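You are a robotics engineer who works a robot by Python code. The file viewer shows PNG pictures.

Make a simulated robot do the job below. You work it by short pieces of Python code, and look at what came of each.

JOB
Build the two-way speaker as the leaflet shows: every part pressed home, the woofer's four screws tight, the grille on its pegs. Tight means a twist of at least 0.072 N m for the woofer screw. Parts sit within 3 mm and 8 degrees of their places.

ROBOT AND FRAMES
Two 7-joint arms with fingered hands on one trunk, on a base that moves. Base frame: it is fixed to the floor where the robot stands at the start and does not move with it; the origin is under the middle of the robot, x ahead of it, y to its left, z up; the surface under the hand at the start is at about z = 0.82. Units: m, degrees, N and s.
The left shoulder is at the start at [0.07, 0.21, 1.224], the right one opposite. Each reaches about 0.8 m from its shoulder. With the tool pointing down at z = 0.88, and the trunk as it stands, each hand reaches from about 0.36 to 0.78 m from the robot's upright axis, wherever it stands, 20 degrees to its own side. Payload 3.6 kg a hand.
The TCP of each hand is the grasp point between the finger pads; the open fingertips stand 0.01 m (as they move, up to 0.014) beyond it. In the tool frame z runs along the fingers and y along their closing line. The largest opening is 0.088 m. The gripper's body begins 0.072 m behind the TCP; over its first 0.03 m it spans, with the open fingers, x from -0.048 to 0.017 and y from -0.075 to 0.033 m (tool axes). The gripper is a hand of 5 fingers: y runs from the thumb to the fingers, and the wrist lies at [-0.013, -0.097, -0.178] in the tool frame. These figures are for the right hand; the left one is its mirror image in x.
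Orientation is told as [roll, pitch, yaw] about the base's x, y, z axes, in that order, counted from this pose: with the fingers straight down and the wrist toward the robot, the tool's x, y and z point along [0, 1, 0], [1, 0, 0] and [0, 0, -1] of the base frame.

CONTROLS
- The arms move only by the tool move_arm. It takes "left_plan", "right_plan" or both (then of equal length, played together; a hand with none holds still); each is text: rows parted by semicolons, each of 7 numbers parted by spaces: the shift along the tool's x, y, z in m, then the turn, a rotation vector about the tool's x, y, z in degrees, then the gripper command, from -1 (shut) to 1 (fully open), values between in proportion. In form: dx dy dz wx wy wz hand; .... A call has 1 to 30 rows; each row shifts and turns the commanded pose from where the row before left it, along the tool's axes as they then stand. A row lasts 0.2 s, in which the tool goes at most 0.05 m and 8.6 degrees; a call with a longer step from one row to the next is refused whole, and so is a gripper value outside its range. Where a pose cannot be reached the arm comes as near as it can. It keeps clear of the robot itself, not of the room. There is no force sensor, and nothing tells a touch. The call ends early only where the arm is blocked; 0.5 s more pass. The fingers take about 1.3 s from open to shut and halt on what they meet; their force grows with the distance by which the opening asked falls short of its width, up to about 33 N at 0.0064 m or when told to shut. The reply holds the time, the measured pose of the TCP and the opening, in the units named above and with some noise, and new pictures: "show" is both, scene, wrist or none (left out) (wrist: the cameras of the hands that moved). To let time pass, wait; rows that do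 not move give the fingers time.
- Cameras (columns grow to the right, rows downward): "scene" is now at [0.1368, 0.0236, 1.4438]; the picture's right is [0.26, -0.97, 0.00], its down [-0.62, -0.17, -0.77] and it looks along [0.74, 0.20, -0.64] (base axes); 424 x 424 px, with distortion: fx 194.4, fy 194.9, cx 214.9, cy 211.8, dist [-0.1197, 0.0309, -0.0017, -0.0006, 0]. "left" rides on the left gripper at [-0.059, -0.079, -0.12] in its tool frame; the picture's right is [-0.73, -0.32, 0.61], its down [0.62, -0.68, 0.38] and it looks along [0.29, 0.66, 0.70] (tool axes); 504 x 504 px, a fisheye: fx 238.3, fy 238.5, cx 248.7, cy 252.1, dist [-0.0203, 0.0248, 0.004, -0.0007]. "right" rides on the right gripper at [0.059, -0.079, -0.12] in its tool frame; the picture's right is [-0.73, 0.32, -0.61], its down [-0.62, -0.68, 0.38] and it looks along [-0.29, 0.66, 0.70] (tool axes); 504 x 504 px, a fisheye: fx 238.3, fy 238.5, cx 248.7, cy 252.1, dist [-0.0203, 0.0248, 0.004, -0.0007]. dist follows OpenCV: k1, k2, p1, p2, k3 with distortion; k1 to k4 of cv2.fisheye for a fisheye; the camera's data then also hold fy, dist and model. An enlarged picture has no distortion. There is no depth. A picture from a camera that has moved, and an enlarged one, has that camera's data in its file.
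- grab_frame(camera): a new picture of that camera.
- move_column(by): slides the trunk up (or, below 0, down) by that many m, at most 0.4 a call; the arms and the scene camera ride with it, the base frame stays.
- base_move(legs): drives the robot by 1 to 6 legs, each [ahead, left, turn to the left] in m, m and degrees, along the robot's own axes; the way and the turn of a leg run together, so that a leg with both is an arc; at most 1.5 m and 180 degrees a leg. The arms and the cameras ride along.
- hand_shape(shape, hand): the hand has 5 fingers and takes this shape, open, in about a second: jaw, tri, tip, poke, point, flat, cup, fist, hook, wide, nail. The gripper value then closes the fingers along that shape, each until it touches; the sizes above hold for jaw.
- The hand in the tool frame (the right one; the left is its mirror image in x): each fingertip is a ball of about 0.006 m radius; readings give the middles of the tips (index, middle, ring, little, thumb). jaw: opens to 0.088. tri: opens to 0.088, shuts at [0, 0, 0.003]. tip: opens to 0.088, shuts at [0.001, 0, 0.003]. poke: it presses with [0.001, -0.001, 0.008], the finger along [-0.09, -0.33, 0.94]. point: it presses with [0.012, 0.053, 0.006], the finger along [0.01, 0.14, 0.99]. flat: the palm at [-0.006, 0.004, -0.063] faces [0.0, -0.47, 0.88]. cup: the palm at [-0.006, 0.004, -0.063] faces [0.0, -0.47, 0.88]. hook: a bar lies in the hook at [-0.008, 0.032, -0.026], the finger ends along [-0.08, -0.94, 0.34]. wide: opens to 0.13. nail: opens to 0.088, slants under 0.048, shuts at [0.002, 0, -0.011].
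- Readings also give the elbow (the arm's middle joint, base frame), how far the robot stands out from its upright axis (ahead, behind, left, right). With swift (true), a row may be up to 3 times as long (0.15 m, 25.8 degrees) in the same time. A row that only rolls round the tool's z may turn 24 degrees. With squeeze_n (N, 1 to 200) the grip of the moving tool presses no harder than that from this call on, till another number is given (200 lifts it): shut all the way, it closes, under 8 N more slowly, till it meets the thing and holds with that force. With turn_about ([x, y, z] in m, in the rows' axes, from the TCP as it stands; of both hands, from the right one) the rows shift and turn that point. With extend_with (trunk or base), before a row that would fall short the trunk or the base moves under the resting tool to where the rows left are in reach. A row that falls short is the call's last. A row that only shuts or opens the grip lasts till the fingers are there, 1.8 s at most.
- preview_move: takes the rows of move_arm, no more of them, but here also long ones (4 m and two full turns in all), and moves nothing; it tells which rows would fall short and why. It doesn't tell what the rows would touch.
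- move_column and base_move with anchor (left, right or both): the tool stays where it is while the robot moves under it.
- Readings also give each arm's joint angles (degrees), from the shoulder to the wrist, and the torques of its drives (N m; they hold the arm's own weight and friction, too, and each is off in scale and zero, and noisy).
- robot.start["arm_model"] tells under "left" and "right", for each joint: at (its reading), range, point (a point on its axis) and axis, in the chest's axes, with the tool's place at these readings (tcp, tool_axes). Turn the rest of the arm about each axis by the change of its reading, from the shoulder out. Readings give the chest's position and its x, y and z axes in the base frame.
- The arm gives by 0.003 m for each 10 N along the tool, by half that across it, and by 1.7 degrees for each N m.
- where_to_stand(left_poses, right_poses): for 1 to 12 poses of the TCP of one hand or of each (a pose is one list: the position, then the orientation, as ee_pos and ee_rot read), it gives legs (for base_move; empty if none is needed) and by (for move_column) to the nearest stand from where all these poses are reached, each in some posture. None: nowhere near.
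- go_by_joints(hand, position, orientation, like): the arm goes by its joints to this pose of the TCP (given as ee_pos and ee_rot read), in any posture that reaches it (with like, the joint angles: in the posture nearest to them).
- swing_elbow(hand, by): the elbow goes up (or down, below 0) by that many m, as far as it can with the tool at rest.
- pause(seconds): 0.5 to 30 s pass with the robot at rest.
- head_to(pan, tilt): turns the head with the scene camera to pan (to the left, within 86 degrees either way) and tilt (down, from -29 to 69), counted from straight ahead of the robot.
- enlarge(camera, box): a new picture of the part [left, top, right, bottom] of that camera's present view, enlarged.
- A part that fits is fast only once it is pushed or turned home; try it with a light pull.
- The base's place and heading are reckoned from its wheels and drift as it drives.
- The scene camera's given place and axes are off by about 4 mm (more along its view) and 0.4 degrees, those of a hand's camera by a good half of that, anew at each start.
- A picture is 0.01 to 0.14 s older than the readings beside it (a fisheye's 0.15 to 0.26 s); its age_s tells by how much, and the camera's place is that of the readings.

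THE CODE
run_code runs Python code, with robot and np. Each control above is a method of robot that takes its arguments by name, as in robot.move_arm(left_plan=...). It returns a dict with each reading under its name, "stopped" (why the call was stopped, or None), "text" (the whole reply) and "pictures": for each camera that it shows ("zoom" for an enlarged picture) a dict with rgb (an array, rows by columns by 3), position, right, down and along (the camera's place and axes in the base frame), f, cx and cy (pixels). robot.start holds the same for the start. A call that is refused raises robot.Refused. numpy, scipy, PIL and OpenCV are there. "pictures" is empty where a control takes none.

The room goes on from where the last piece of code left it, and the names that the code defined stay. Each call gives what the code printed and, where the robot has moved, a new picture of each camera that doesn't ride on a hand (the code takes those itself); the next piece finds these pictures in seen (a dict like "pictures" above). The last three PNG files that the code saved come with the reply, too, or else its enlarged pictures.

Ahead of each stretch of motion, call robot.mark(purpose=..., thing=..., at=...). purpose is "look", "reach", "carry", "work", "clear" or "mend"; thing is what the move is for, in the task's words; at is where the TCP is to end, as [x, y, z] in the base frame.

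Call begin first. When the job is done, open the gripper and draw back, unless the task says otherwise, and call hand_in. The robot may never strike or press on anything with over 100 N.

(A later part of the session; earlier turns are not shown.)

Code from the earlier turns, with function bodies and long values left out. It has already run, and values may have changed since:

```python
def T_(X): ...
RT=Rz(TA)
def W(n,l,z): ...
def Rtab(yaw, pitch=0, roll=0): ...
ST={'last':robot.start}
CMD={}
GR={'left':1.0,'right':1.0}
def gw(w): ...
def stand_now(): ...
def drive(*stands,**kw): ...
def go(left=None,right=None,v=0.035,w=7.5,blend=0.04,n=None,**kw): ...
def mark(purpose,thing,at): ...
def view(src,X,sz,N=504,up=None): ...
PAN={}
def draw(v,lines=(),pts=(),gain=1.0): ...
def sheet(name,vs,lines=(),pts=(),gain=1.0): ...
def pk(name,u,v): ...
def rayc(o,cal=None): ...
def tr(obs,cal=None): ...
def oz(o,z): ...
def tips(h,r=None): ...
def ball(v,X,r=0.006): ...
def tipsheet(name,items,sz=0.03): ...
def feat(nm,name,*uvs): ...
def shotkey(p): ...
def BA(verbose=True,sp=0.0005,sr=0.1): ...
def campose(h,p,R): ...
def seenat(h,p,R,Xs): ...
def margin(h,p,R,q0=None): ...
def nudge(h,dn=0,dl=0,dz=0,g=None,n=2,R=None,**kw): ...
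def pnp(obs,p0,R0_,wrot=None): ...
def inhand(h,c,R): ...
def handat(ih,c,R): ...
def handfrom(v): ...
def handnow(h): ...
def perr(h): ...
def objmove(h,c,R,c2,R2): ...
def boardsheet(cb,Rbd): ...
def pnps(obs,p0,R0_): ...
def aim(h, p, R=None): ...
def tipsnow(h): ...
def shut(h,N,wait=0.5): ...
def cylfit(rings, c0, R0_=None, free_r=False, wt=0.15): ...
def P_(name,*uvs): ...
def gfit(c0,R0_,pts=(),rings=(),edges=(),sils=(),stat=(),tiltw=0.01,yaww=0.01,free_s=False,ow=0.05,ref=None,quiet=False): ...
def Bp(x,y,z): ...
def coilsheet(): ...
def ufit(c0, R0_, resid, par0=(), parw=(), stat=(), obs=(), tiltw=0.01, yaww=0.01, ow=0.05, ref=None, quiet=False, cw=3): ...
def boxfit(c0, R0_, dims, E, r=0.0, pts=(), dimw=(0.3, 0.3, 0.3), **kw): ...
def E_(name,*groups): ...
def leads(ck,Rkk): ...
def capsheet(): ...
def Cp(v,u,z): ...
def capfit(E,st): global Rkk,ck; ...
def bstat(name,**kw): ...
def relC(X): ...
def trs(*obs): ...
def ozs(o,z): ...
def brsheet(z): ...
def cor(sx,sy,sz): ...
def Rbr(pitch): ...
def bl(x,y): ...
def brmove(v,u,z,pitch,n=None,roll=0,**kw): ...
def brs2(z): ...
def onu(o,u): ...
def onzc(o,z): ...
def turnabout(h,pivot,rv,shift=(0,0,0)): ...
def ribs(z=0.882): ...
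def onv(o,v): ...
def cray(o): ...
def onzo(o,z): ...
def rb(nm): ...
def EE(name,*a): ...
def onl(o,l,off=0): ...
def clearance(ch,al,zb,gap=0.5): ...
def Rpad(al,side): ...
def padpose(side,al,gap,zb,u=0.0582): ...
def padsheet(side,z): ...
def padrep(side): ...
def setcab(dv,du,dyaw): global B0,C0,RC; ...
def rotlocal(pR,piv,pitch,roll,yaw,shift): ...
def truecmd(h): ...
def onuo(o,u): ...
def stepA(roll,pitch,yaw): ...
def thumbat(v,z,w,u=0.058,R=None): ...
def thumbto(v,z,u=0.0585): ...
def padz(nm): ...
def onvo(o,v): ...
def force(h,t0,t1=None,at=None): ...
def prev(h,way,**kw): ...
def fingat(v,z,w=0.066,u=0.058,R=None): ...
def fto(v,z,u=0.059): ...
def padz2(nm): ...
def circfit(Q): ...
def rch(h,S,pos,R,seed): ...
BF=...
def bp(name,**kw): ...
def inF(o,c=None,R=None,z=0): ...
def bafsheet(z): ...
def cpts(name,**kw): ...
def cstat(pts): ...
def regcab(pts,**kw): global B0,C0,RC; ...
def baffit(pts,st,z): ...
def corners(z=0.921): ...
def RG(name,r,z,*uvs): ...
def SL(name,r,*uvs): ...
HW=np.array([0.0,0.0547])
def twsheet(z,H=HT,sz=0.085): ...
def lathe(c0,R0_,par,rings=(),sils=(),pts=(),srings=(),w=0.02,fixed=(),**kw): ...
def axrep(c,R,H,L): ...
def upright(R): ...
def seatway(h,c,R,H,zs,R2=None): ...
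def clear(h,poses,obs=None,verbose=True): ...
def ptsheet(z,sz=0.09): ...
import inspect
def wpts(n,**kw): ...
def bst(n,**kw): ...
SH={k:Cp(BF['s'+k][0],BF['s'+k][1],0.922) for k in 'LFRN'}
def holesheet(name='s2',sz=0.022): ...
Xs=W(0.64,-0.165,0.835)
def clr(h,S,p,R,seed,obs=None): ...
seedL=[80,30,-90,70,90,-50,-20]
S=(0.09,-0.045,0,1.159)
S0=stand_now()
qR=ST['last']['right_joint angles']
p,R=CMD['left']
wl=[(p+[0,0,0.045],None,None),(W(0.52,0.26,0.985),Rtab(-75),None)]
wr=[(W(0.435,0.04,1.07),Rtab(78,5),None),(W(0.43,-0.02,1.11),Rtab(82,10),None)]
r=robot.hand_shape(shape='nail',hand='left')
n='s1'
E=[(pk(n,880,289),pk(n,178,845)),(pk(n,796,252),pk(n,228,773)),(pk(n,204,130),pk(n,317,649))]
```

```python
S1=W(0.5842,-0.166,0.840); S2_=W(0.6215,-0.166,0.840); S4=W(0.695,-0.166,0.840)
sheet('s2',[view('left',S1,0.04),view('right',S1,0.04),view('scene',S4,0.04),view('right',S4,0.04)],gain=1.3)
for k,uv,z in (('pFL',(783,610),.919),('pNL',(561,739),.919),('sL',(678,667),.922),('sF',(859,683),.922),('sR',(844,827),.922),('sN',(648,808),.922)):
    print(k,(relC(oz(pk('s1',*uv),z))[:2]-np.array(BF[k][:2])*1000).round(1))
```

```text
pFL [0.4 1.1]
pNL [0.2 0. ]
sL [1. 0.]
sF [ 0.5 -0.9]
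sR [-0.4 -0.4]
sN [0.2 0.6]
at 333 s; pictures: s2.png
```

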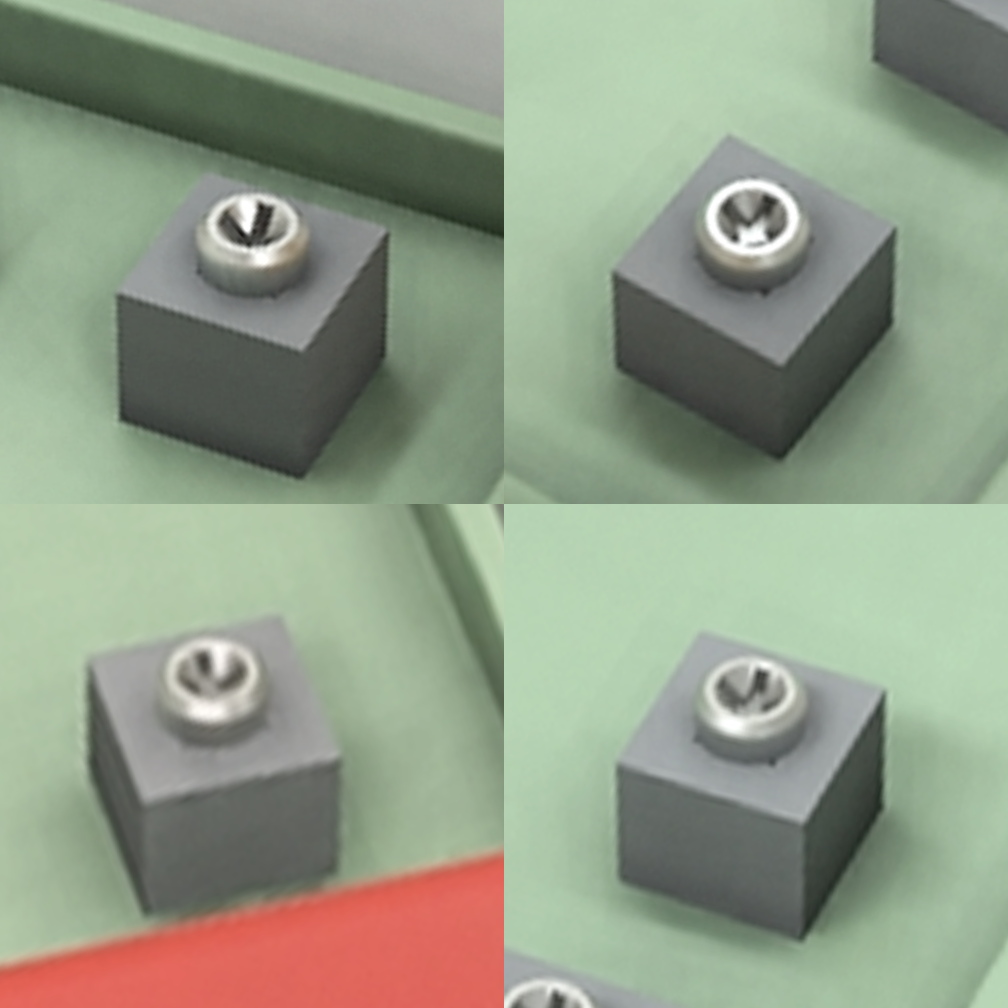

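```python
SCR=[W(n_,-0.166,0.841) for n_ in (0.695,0.658,0.6215,0.5842)]
Rg=Rtab(-65); hov=SCR[0]+[0,0,0.02]
way=[(W(0.66,-0.11,0.93),Rg,gw(0.019)),(hov,Rg,gw(0.019))]
print(clear('left',[(w_[0],w_[1]) for w_ in way]))
mark('reach','screw',SCR[0]-[0,0,0.006])
r=go(left=way,squeeze_n=200)
print(r['left_fingertips'])
def scsheet(X,sz=0.06,name='s1',cams=('scene','left','right')): sheet(name,[view(c_,X,sz) for c_ in cams],gain=1.3)
scsheet(SCR[0]+[0,0,0.012],0.07)
```

```text
({'red': (np.float64(0.039), 'cam'), 'yellow': (np.float64(0.08), 'cam'), 'leaflet': (np.float64(0.099), 'palm'), 'block': (np.float64(0.103), 'cam'), 'cab': (np.float64(0.087), 'fore')}, array([ 74.,  -1., -85.,  49.,  87., -49., -21.]), array([0.46, 0.13, 1.08]))
left T [ 0.693  -0.1647  0.8619] err mm [-2.   1.3  0.9] deg [0.  0.1 0.1] w 0.02 q [  86   -1 -108   51  112  -37  -22] elb [0.47 0.13 1.12]
[[-0.0028, 0.0154, -0.011], [0.0064, -0.0029, -0.0404], [0.021, -0.006, -0.0459], [0.0306, -0.0063, -0.0521], [-0.0022, -0.015, -0.0117]]
at 336 s; pictures: scene, s1.png
```

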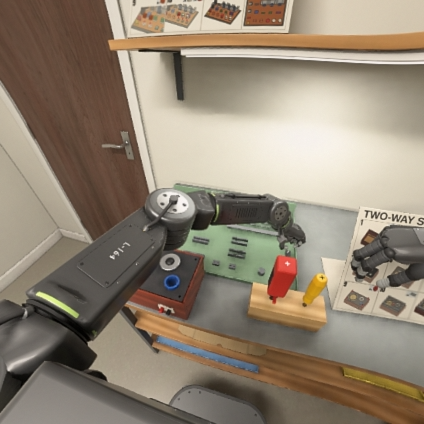

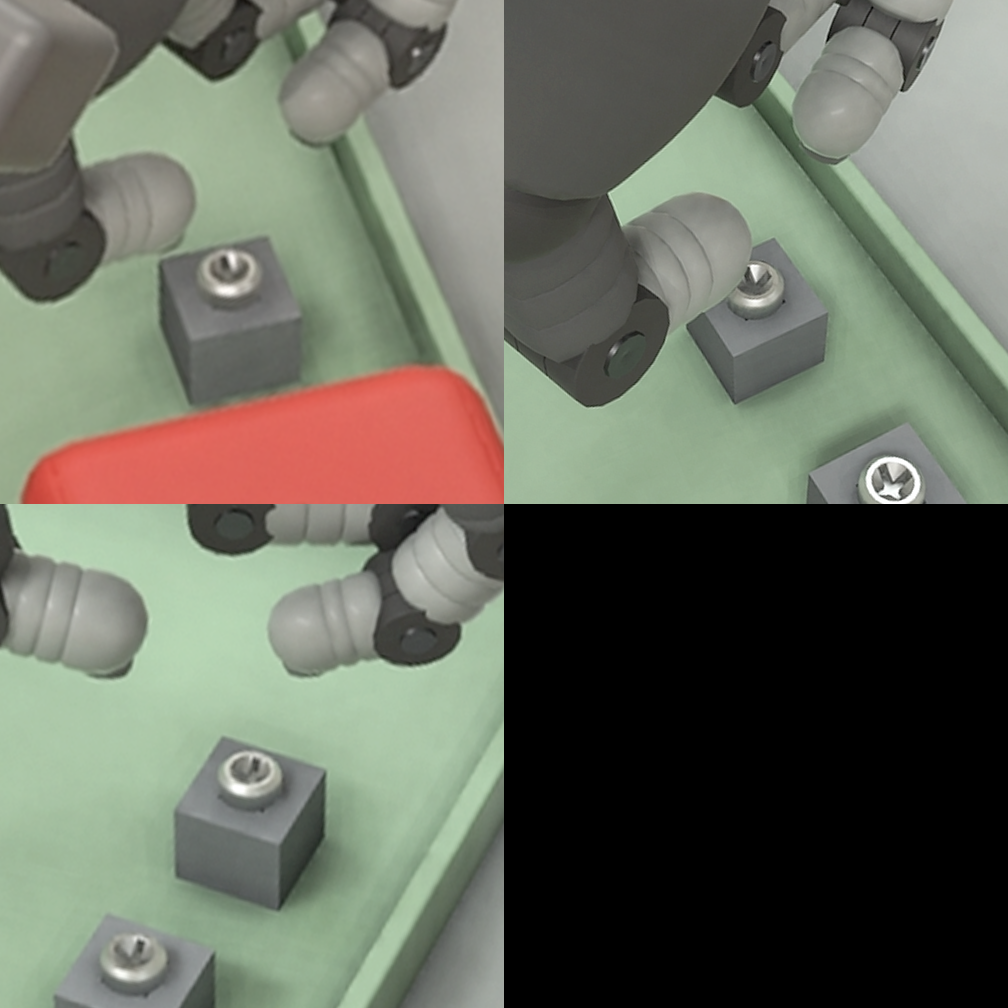

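```python
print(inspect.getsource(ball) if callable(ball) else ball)
n='s1'
def hpts(n,**kw):
    D={'FL':('a','a',0),'FR':('a','-a',0),'NR':('-a','-a',0),'NL':('-a','a',0),'HD':(0,0,'hh')}
    return [(pk(n,*uv),D[k[:2]]) for k,uv in kw.items()]
P_=hpts(n,FL=(160,261),FR=(270,238),NR=(301,316),NL=(190,338),HD=(229,268),NL2=(735,355),NR2=(828,315),HD2=(757,280),FL3=(222,738),FR3=(326,770),NR3=(283,841),NL3=(175,811),HD3=(251,770))
cH,RH=lathe(SCR[0]-[0,0,.004],RT,dict(a=0.008,hh=0.004),pts=P_,tiltw=5,yaww=1,ref='left')
tp=tipsnow('left')[[0,4]]; print(((tp-cH)@RT*1000).round(1))
v_=PAN['s1'][0]; sheet('s2',v_,pts=[*tp,cH],gain=1.3) if True else None
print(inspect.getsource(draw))
```

```text
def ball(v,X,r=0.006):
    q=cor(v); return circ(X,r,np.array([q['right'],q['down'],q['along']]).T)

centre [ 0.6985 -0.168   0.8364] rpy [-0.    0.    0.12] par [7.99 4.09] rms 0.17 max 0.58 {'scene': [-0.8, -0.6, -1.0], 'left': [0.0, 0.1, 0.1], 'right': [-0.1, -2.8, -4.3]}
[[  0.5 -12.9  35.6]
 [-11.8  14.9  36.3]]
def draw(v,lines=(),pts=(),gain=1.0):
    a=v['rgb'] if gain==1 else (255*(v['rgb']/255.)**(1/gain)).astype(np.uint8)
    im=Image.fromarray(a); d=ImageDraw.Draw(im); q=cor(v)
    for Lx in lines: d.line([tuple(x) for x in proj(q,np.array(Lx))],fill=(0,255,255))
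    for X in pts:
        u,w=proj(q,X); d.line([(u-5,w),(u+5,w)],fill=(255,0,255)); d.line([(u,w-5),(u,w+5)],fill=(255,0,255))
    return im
at 336 s; pictures: s2.png
```

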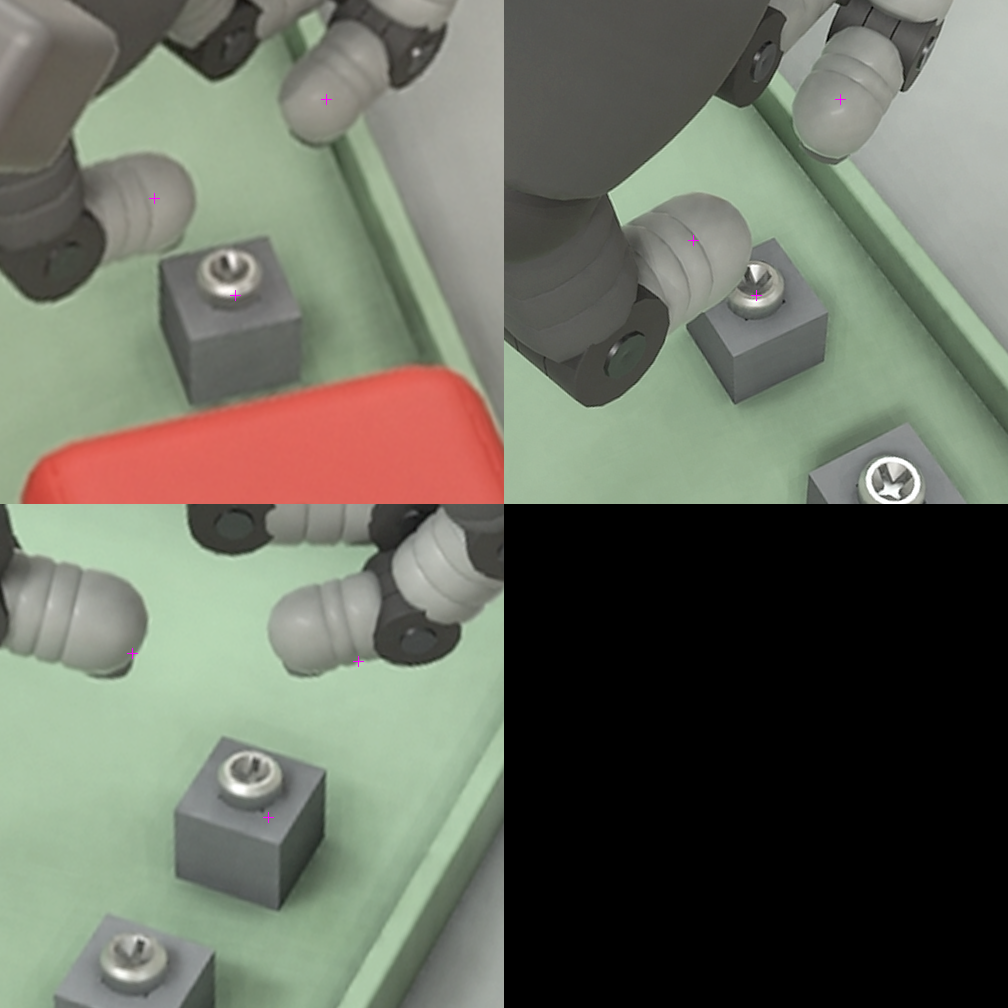

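```python
def tstat(n,h,**kw):
    tp=tipsnow(h); return [(pk(n,*uv),tp[0 if k[0]=='i' else 4]) for k,uv in kw.items()]
st_=tstat(n,'left',i=(320,102),t=(150,200),i2=(837,110),t2=(700,243),i3=(311,629),t3=(102,619))
cH,RH=lathe(SCR[0]-[0,0,.004],RT,dict(a=0.008,hh=0.004),pts=P_,stat=st_,tiltw=5,yaww=1,ref='left',ow=0.03)
tp=tipsnow('left')[[0,4]]; print(((tp-cH)@RT*1000).round(1), (tp.mean(0)-cH)@RT*1000, ufit.res.round(1))
```

```text
centre [ 0.7022 -0.1695  0.8325] rpy [-0.    0.    0.14] par [8.3 4.2] rms 0.29 max 0.72 {'scene': [-12.2, 2.5, 12.6], 'left': [0.1, 0.4, 1.7], 'right': [-9.4, -10.3, 6.3]}
[[ -3.2 -11.4  39.5]
 [-15.5  16.4  40.2]] [-9.3949  2.5002 39.8567] [ 0.1 -0.1  0.1  0.   0.1  0.  -0.2 -0.1 -0.2 -0.4 -0.3 -0.3 -0.2 -0.3 -0.2 -0.1  0.2 -0.1  0.4 -0.   0.2  0.1  0.2  0.   0.4 -0.1  0.2 -0.   0.1  0.  -0.5
  0.3 -0.2  0.3  0.   0.3  0.1  0.   0.1  0.2  0.5  0.2  0.4  0.1  0.4  0.  -0.7  0.3 -0.5  0.4 -0.4  0.5 -0.6 -0.  -0.7  0.3 -0.3]
at 336 s; pictures: none, as the robot has not moved
```

```python
cH=W(0.6993,-0.1684,0.836); tm=tipsnow('left')[[0,4]].mean(0)
t0=np.array(ST['last']['left_joint torques'])
d_=cH+[0,0,0.0085]-tm
r=go(left=[(CMD['left'][0]+d_*[1,1,0.6],None,gw(0.017)),(CMD['left'][0]+d_,None,gw(0.017))],n=5)
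tp=tipsnow('left')[[0,4]]; print(((tp-cH)@RT*1000).round(1), force('left',t0))
scsheet(cH+[0,0,0.004],0.05)
```

```text
left T [ 0.7002 -0.1685  0.8337] err mm [-1.3 -1.1  0.5] deg [0.1 0.  0.1] w 0.0164 q [  78   -4 -101   43  105  -40  -27] elb [0.46 0.11 1.09]
[[  7.3 -13.3   6.7]
 [ -5.5  13.3   9.1]] (array([-0.8,  0.1,  1. ]), array([ 0.66,  0.17, -0.51,  0.81, -0.07,  0.03, -0.05]))
at 338 s; pictures: scene, s1.png
```

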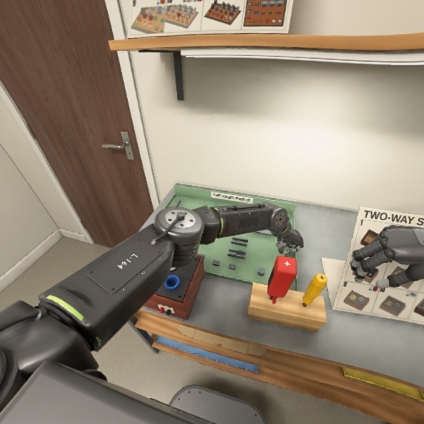

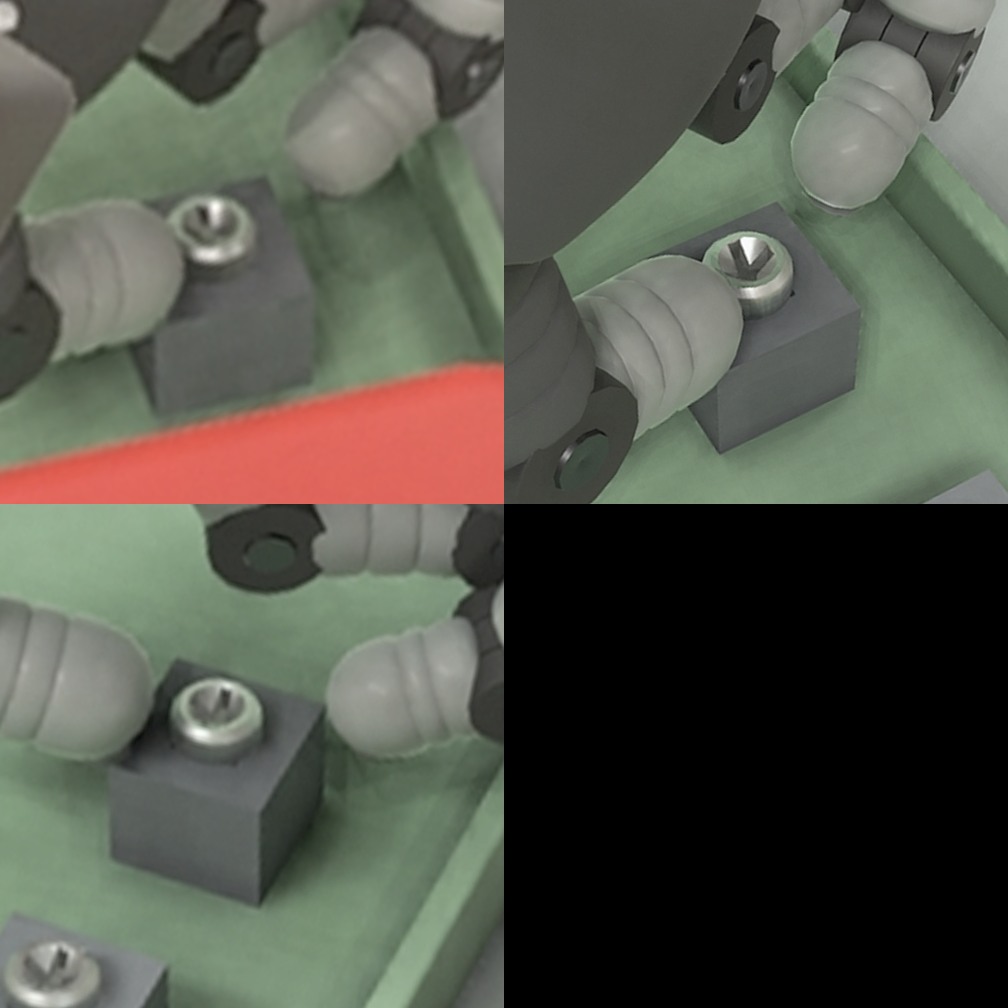

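```python
P_=hpts(n,FR=(268,178),NR=(313,290),HD=(213,221),FR2=(777,203),NR2=(861,310),NL2=(718,369),HD2=(748,253),FL3=(178,659),FR3=(324,704),NR3=(261,811),NL3=(110,764),HD3=(217,704))
st_=tstat(n,'left',i=(341,143),t=(125,263),i2=(845,157),t2=(680,318),i3=(384,700),t3=(90,692))
cH,RH=lathe(cH,RT,dict(a=0.008,hh=0.004),pts=P_,stat=st_,tiltw=5,yaww=1,ref='left',ow=0.08,fixed=('a',))
tp=tipsnow('left')[[0,4]]; Rl=CMD['left'][1]; print(((tp-cH)@RT*1000).round(1), 'tool',(cH-tp.mean(0))@Rl*1000, ufit.res.round(1))
```

```text
centre [ 0.6998 -0.1663  0.8377] rpy [ 0.   -0.    0.09] par [8.01 4.4 ] rms 0.20 max 0.58 {'scene': [-0.8, 1.9, 2.2], 'left': [1.5, 0.8, 1.0], 'right': [-1.1, -1.5, -0.3]}
[[  6.8 -15.4   4.9]
 [ -6.1  11.2   7.4]] tool [ 0.5506 -2.0527  6.1474] [ 0.   0.   0.  -0.1 -0.1 -0.1  0.  -0.1  0.   0.1 -0.1  0.1  0.4  0.1  0.2 -0.1  0.2 -0.1 -0.1 -0.  -0.1  0.  -0.1 -0.  -0.2 -0.1 -0.2 -0.2  0.2 -0.   0.1
 -0.   0.1  0.1 -0.   0.   0.4 -0.1  0.3 -0.3  0.3 -0.3  0.4 -0.2  0.5 -0.2  0.6 -0.3  0.1 -0.3 -0.1  0.1  0.2  0.2]
at 338 s; pictures: none, as the robot has not moved
```

```python
d_=Rl@np.array([0.0005,-0.002,0])+[0,0,0.0007]
r=go(left=[(CMD['left'][0]+d_,None,None)],n=1)
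shut('left',5,wait=0.5)
tp=tipsnow('left')[[0,4]]; print(((tp-cH)@RT*1000).round(1), force('left',t0))
scsheet(cH+[0,0,0.004],0.04)
```

```text
left T [ 0.7007 -0.1662  0.8344] err mm [-0.4 -0.8  0.5] deg [0.1 0.  0.1] w 0.0164 q [  78   -3 -101   44  105  -40  -26] elb [0.46 0.12 1.09]
width 0.0031 [[-0.0043, 0.0063, -0.0106], [0.0071, -0.0031, -0.0468], [-0.0021, -0.0095, -0.0121]]
[[ 1.4 -8.3  9.3]
 [-3.3  6.9 10.8]] (array([-3.2,  2.8, -1.2]), array([ 0.38, -0.05, -0.19,  0.53, -0.06,  0.  , -0.09]))
at 341 s; pictures: scene, s1.png
```

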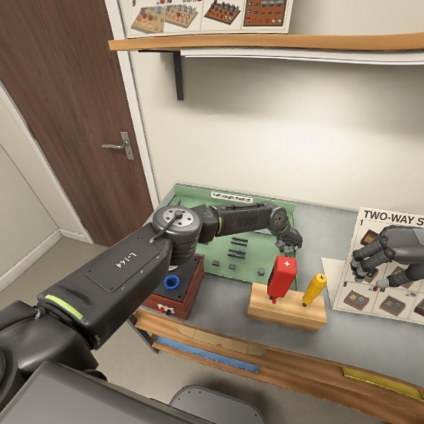

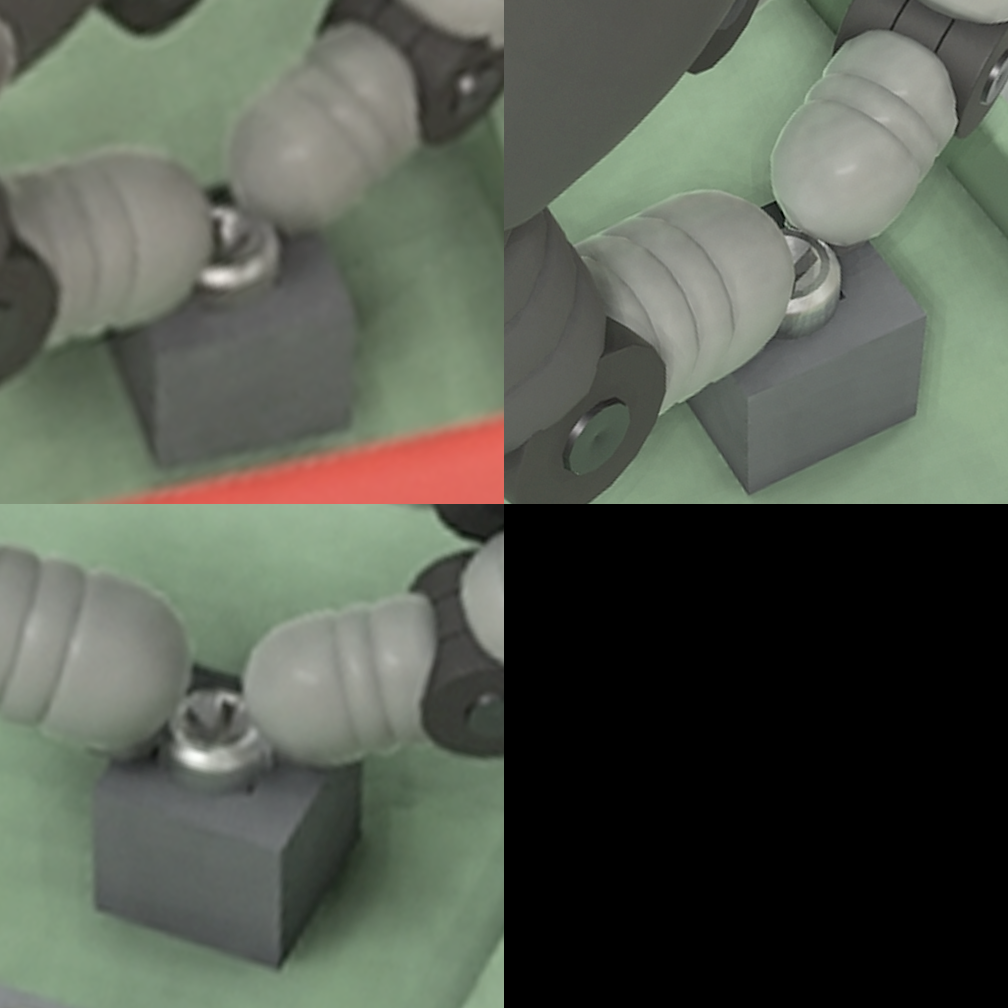

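```python
mark('carry','screw',SH['L']+[0,0,0.01])
r=nudge('left',dz=0.024,n=5)
print(r['left_fingertips'])
scsheet(cH+[0,0,0.018],0.06)
```

```text
left T [ 0.7012 -0.1654  0.8586] err mm [ 0.  -0.   0.7] deg [0.1 0.  0.1] w 0.0002 q [ 80  -1 -97  48 100 -43 -22] elb [0.46 0.13 1.1 ]
[[-0.0037, 0.003, -0.0119], [0.0071, -0.0023, -0.0475], [0.0212, -0.0043, -0.0535], [0.0307, -0.0047, -0.0585], [-0.0022, -0.0054, -0.0133]]
at 343 s; pictures: scene, s1.png
```

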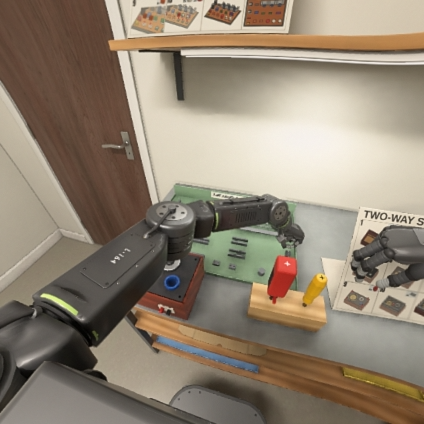

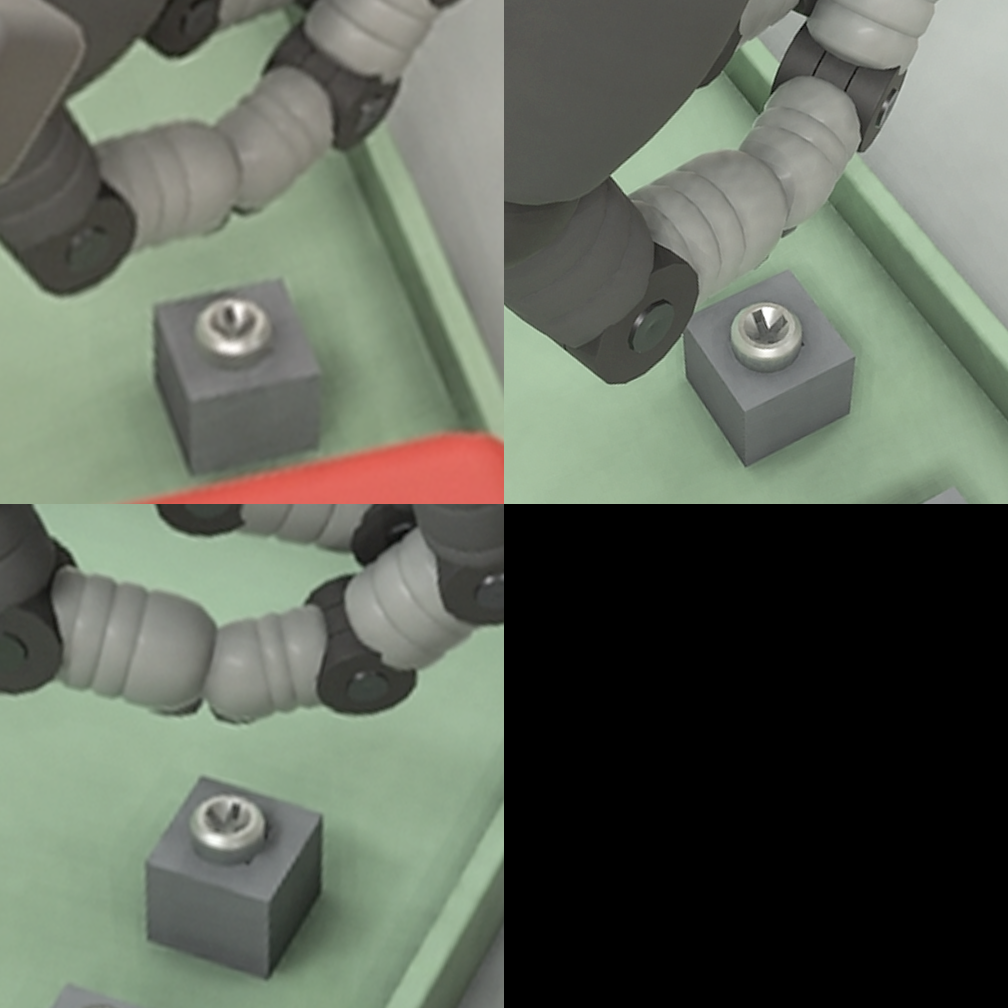

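```python
mark('mend','screw',CMD['left'][0]-[0,0,0.026])
r=nudge('left',dz=-0.012,g=gw(0.011),n=4,squeeze_n=200)
tp=tipsnow('left')[[0,4]]; print(((tp-cH)@RT*1000).round(1),r['left_fingertips'])
t0=np.array(ST['last']['left_joint torques'])
d_=cH+[0,0,0.0085]-tp.mean(0); print(d_@RT)
r=go(left=[(CMD['left'][0]+d_*[0.5,0.5,1],None,None)],n=3)
tp=tipsnow('left')[[0,4]]; print(((tp-cH)@RT*1000).round(1), force('left',t0))
scsheet(cH+[0,0,0.004],0.04)
```

```text
left T [ 0.702  -0.1648  0.847 ] err mm [0.9 0.6 1.1] deg [0.1 0.  0.1] w 0.0098 q [ 78  -2 -97  46 100 -42 -24] elb [0.46 0.12 1.1 ]
[[ 6.3 -9.6 20.4]
 [-3.7 13.  21.6]] [[-0.0021, 0.0112, -0.0098], [0.0072, -0.0033, -0.0396], [0.0208, -0.0058, -0.0476], [0.0292, -0.007, -0.052], [-0.0016, -0.0135, -0.011]]
[-0.0013 -0.0017 -0.0125]
left T [ 0.7007 -0.1658  0.8335] err mm [0.3 0.4 0.1] deg [0.1 0.  0.1] w 0.0104 q [ 77  -3 -96  44 100 -42 -26] elb [0.46 0.12 1.09]
[[  4.4 -10.1   6.7]
 [ -5.6  12.5   8. ]] (array([ 0.4, -0.1, -0.6]), array([-0.03,  0.58, -0.06,  0.49,  0.01,  0.04, -0.04]))
at 345 s; pictures: scene, s1.png
```

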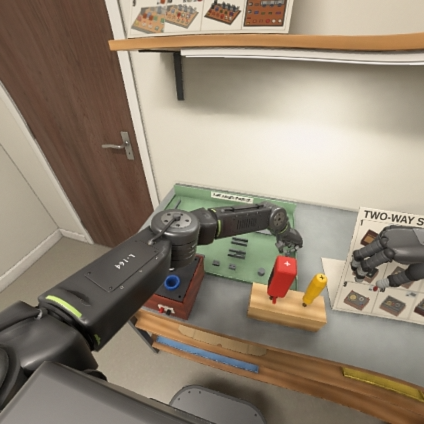

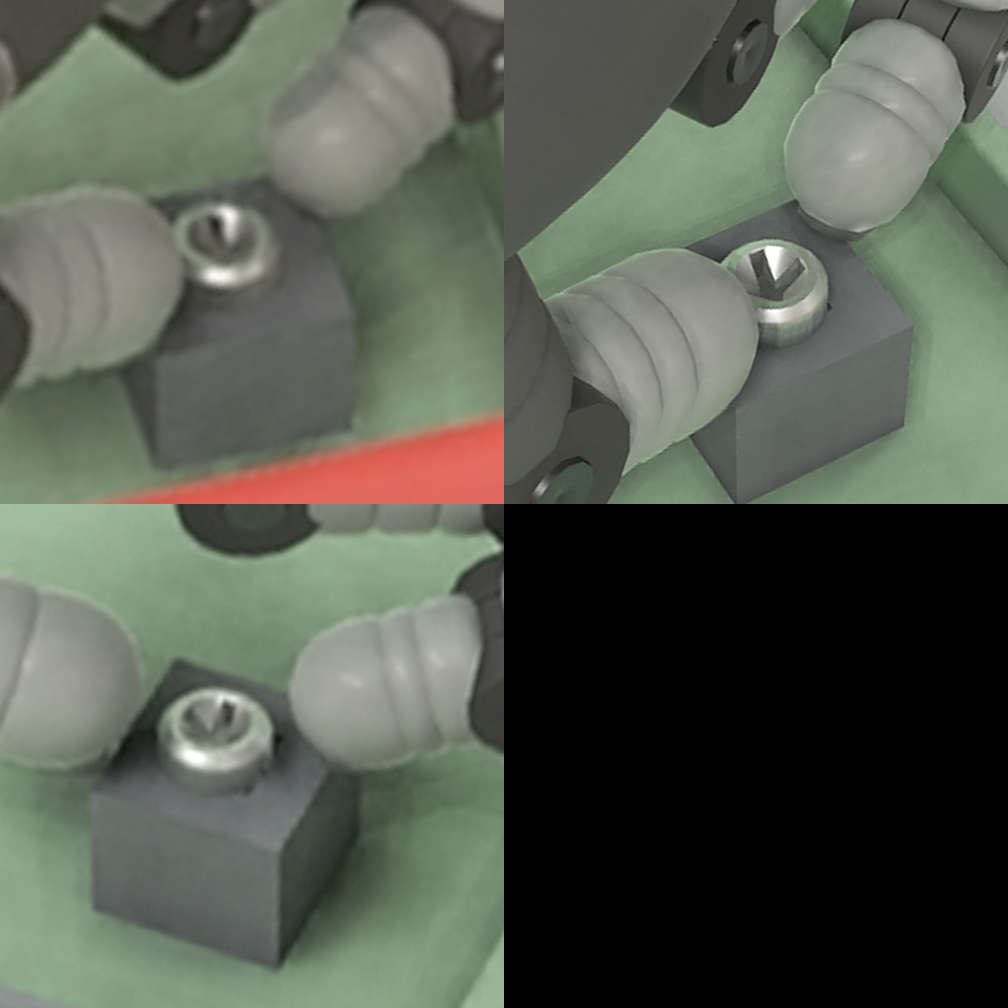

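```python
r=nudge('left',dz=-0.003,n=2)
tp=tipsnow('left')[[0,4]]; print(((tp-cH)@RT*1000).round(1), force('left',t0))
scsheet(cH+[0,0,0.004],0.04)
```

```text
left T [ 0.7006 -0.1649  0.8338] err mm [0.1 1.4 3.4] deg [0.1 0.  0.2] w 0.0112 q [ 76  -3 -96  44 100 -42 -26] elb [0.46 0.12 1.08]
[[ 4.5 -9.4  7.6]
 [-5.  13.4  7.5]] (array([-0.7, -0.6, -3.7]), array([ 0.08,  0.6 , -0.22,  0.41, -0.01,  0.05,  0.06]))
at 346 s; pictures: scene, s1.png
```

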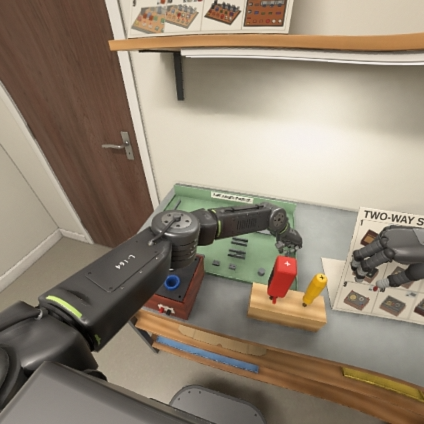

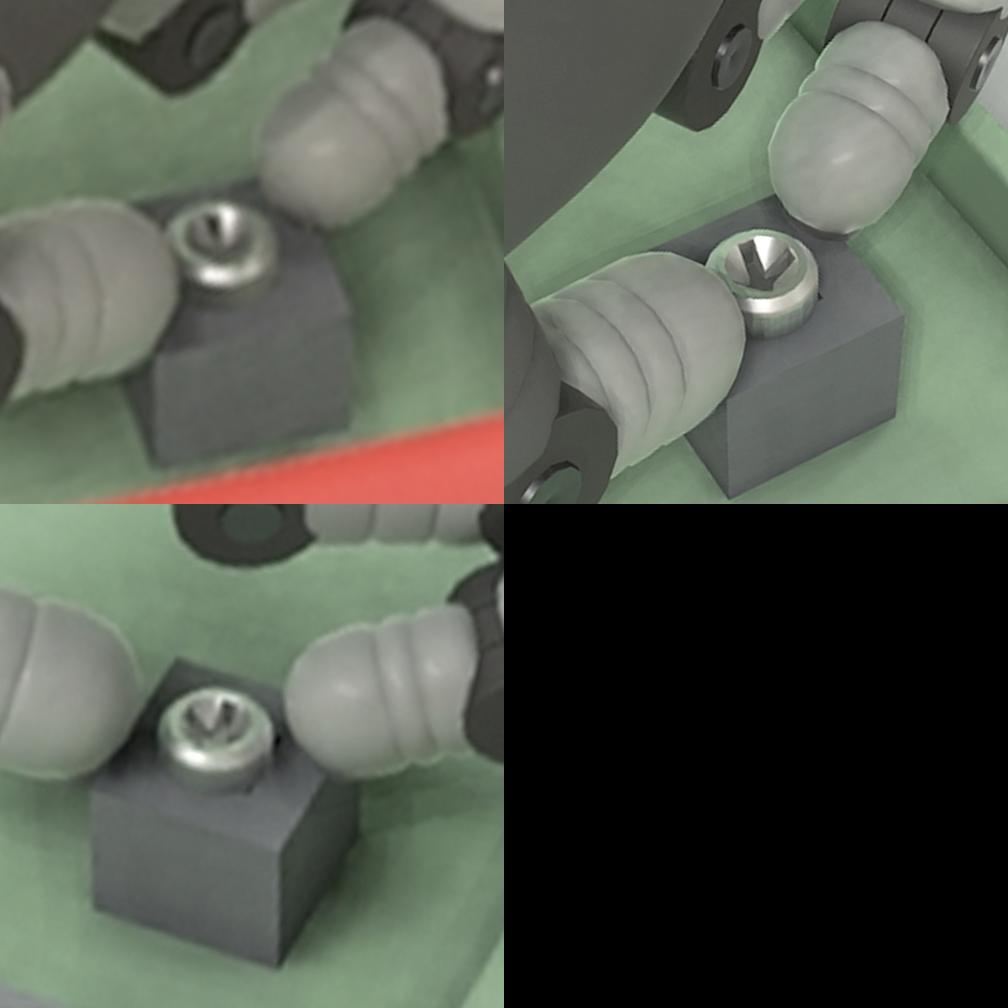

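```python
shut('left',5,wait=0.5)
tp=tipsnow('left')[[0,4]]; print(((tp-cH)@RT*1000).round(1), force('left',t0))
scsheet(cH+[0,0,0.004],0.035)
```

```text
width 0.0057 [[-0.0032, 0.0081, -0.0116], [0.0066, -0.0029, -0.0448], [-0.0021, -0.0084, -0.0123]]
[[ 2.2 -8.8  7.4]
 [-3.8  6.6  8.1]] (array([-1.2,  0.9, -3.6]), array([ 0.11,  0.37, -0.2 ,  0.27,  0.03,  0.03, -0.02]))
at 347 s; pictures: scene, s1.png
```

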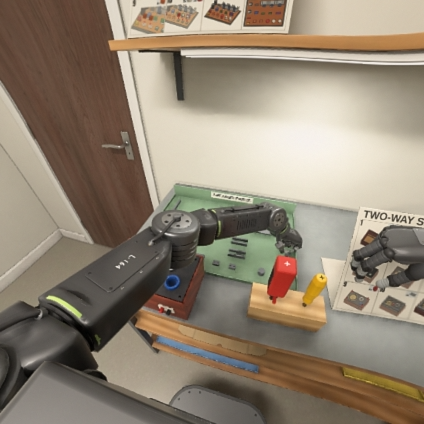

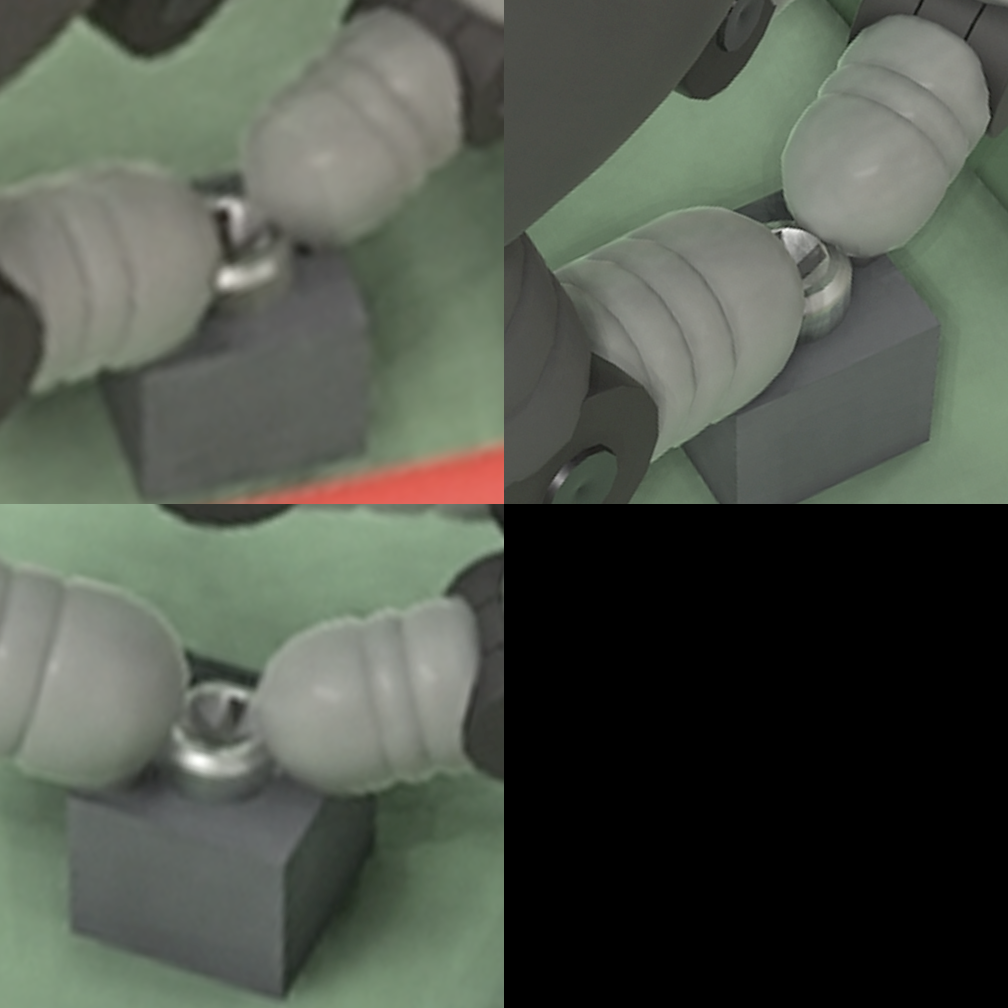

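```python
mark('carry','screw',SH['L']+[0,0,0.01])
r=nudge('left',dz=0.012,n=4)
print(r['left_fingertips'])
scsheet(cH+[0,0,0.010],0.045)
```

```text
left T [ 0.7014 -0.1646  0.8432] err mm [0.9 1.7 0.8] deg [0.1 0.  0.1] w 0.0051 q [ 78  -2 -96  46  99 -42 -24] elb [0.46 0.12 1.09]
[[-0.0032, 0.0081, -0.0116], [0.0065, -0.0018, -0.0488], [0.0207, -0.0046, -0.053], [0.0303, -0.0063, -0.0583], [-0.0021, -0.0084, -0.0123]]
at 349 s; pictures: scene, s1.png
```

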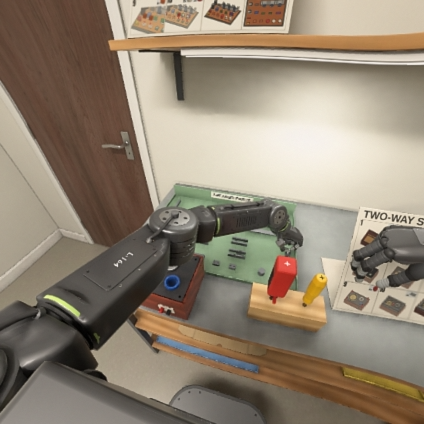

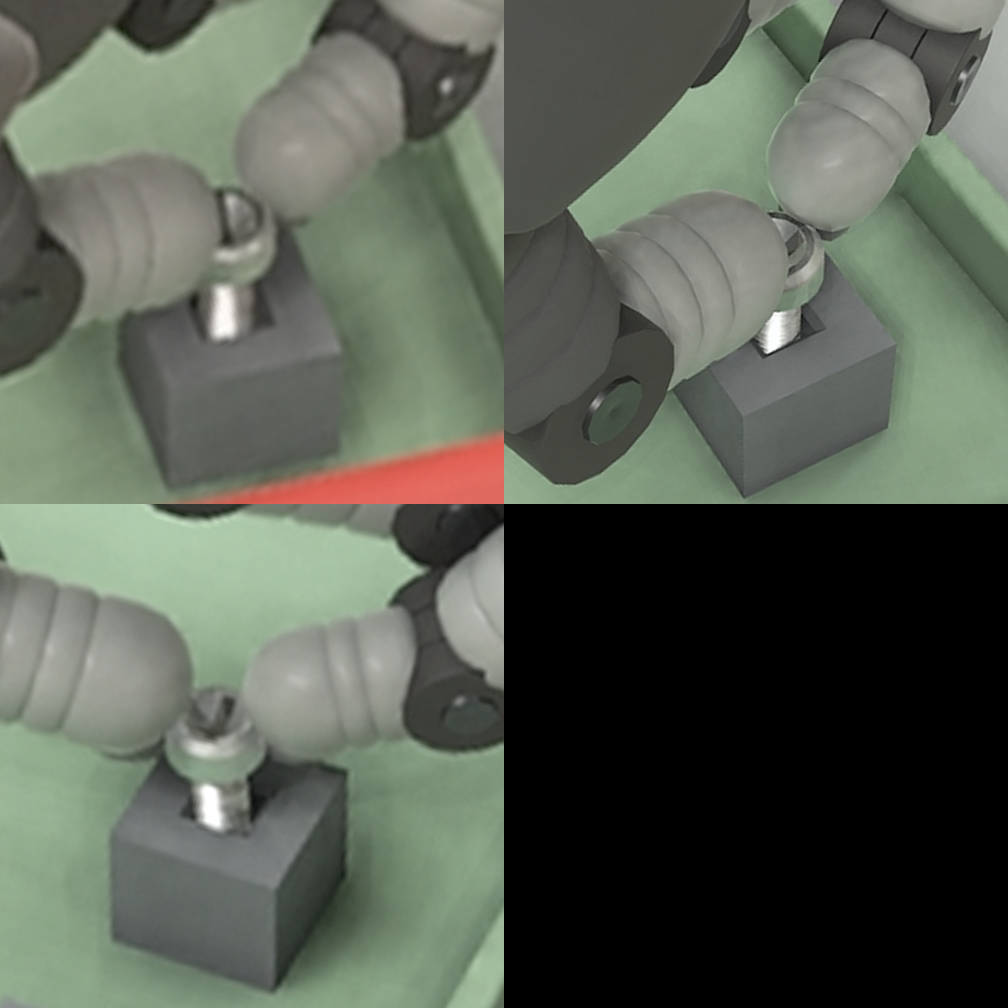

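```python
r=nudge('left',dz=0.018,n=4)
print(r['left_fingertips'],r['left_width'])
tm=tipsnow('left')[[0,4]].mean(0)
scsheet(tm-[0,0,0.008],0.04)
```

```text
left T [ 0.6999 -0.1653  0.8622] err mm [-0.5  0.9  1.8] deg [0.1 0.  0.1] w 0.0051 q [ 79  -1 -96  48  99 -44 -22] elb [0.46 0.13 1.1 ]
[[-0.0032, 0.0081, -0.0116], [0.0065, -0.0018, -0.0488], [0.0207, -0.0046, -0.053], [0.0303, -0.0063, -0.0583], [-0.0021, -0.0084, -0.0123]] 0.0051
at 350 s; pictures: scene, s1.png
```

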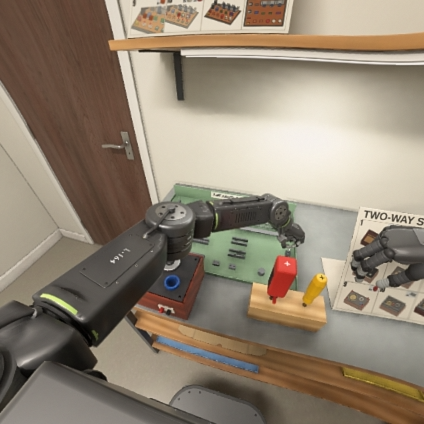

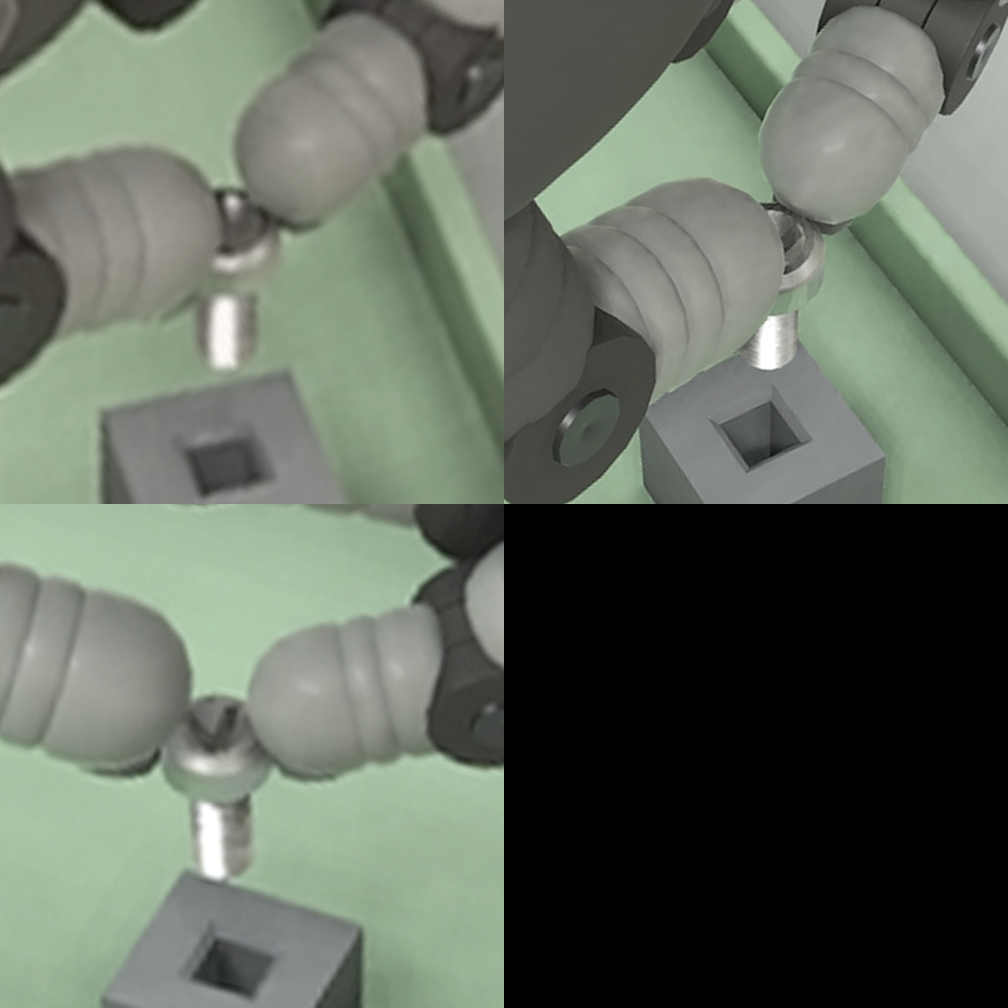

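```python
P_=[(pk(n,*uv),(0,0,0)) for uv in ((234,218),(787,240),(217,724))]
sil=SL(n,'rs',(199,320),(256,320),(199,345),(254,345),(799,320),(798,345),(745,345),(191,810),(251,810),(193,855),(253,855))+SL(n,'rh',(280,245),(824,255),(164,755),(271,755))
rg=RG(n,'rs','zt',(224,368),(768,369),(222,879))
st_=tstat(n,'left',i=(306,152),t=(140,232),i2=(829,152),t2=(700,265),i3=(320,700),t3=(108,678))
cS,RS=lathe(tm-[0,0,0.003],RT,dict(rs=0.0023,rh=0.0045,zt=-0.016),rg,sil,P_,stat=st_,tiltw=0.01,ref='left',ow=0.08)
ph,Rh=handnow('left'); loc=(cS-ufit.off['left']-ph)@Rh; print(loc*1000, RS[:,2]@Rh, lathe.par)
```

```text
centre [ 0.6976 -0.1669  0.8715] rpy [ 0.15 -5.11 -0.01] par [  2.29   3.93 -15.94] rms 0.19 max 0.44 {'scene': [1.5, 0.2, 2.6], 'left': [1.5, 0.1, 1.2], 'right': [3.0, -0.9, 0.3]}
[-5.3704 -0.6295 -8.1675] [-0.0804 -0.0366 -0.9961] {'rs': np.float64(0.00228559255246401), 'rh': np.float64(0.0039334826696018), 'zt': np.float64(-0.015939823951384345)}
at 350 s; pictures: none, as the robot has not moved
```

```python
def carry_screw(k,yaw=-65,loc=np.array([-0.0045,-0.0005,0.0078]),gap=0.006):
    Rp=Rtab(yaw); pp_=SH[k]+[0,0,gap]-Rp@loc; p=CMD['left'][0]; t_=T_(p)
    way=[(W(t_[0]-0.005,t_[1]+0.03,0.93),None,None),(W(0.60,0.05,0.975),Rp,None),(np.r_[pp_[:2],0.972],Rp,None),(pp_,Rp,None)]
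    print(clear('left',[(w_[0],CMD['left'][1] if w_[1] is None else w_[1]) for w_ in way])[0])
    mark('carry','screw',pp_-[0,0,gap+0.004])
    return go(left=way,blend=0.05,v=0.04)
r=carry_screw('L')
print(r['left_fingertips'])
scsheet(SH['L']+[0,0,0.008],0.045)
```

```text
{'red': (np.float64(0.067), 'cam'), 'yellow': (np.float64(0.107), 'cam'), 'leaflet': (np.float64(0.128), 'palm'), 'block': (np.float64(0.163), 'cam'), 'cab': (np.float64(0.056), 'palm')}
left T [0.4805 0.3296 0.9347] err mm [ 1.   1.4 -1.1] deg [0.1 0.  0.1] w 0.0001 q [ 83  95 -91 110 120 -60 -61] elb [0.16 0.47 1.16]
[[-0.003, 0.0041, -0.0102], [0.0073, -0.0021, -0.0468], [0.0205, -0.0055, -0.0544], [0.0312, -0.0048, -0.058], [-0.0023, -0.0051, -0.0121]]
at 354 s; pictures: scene, s1.png
```

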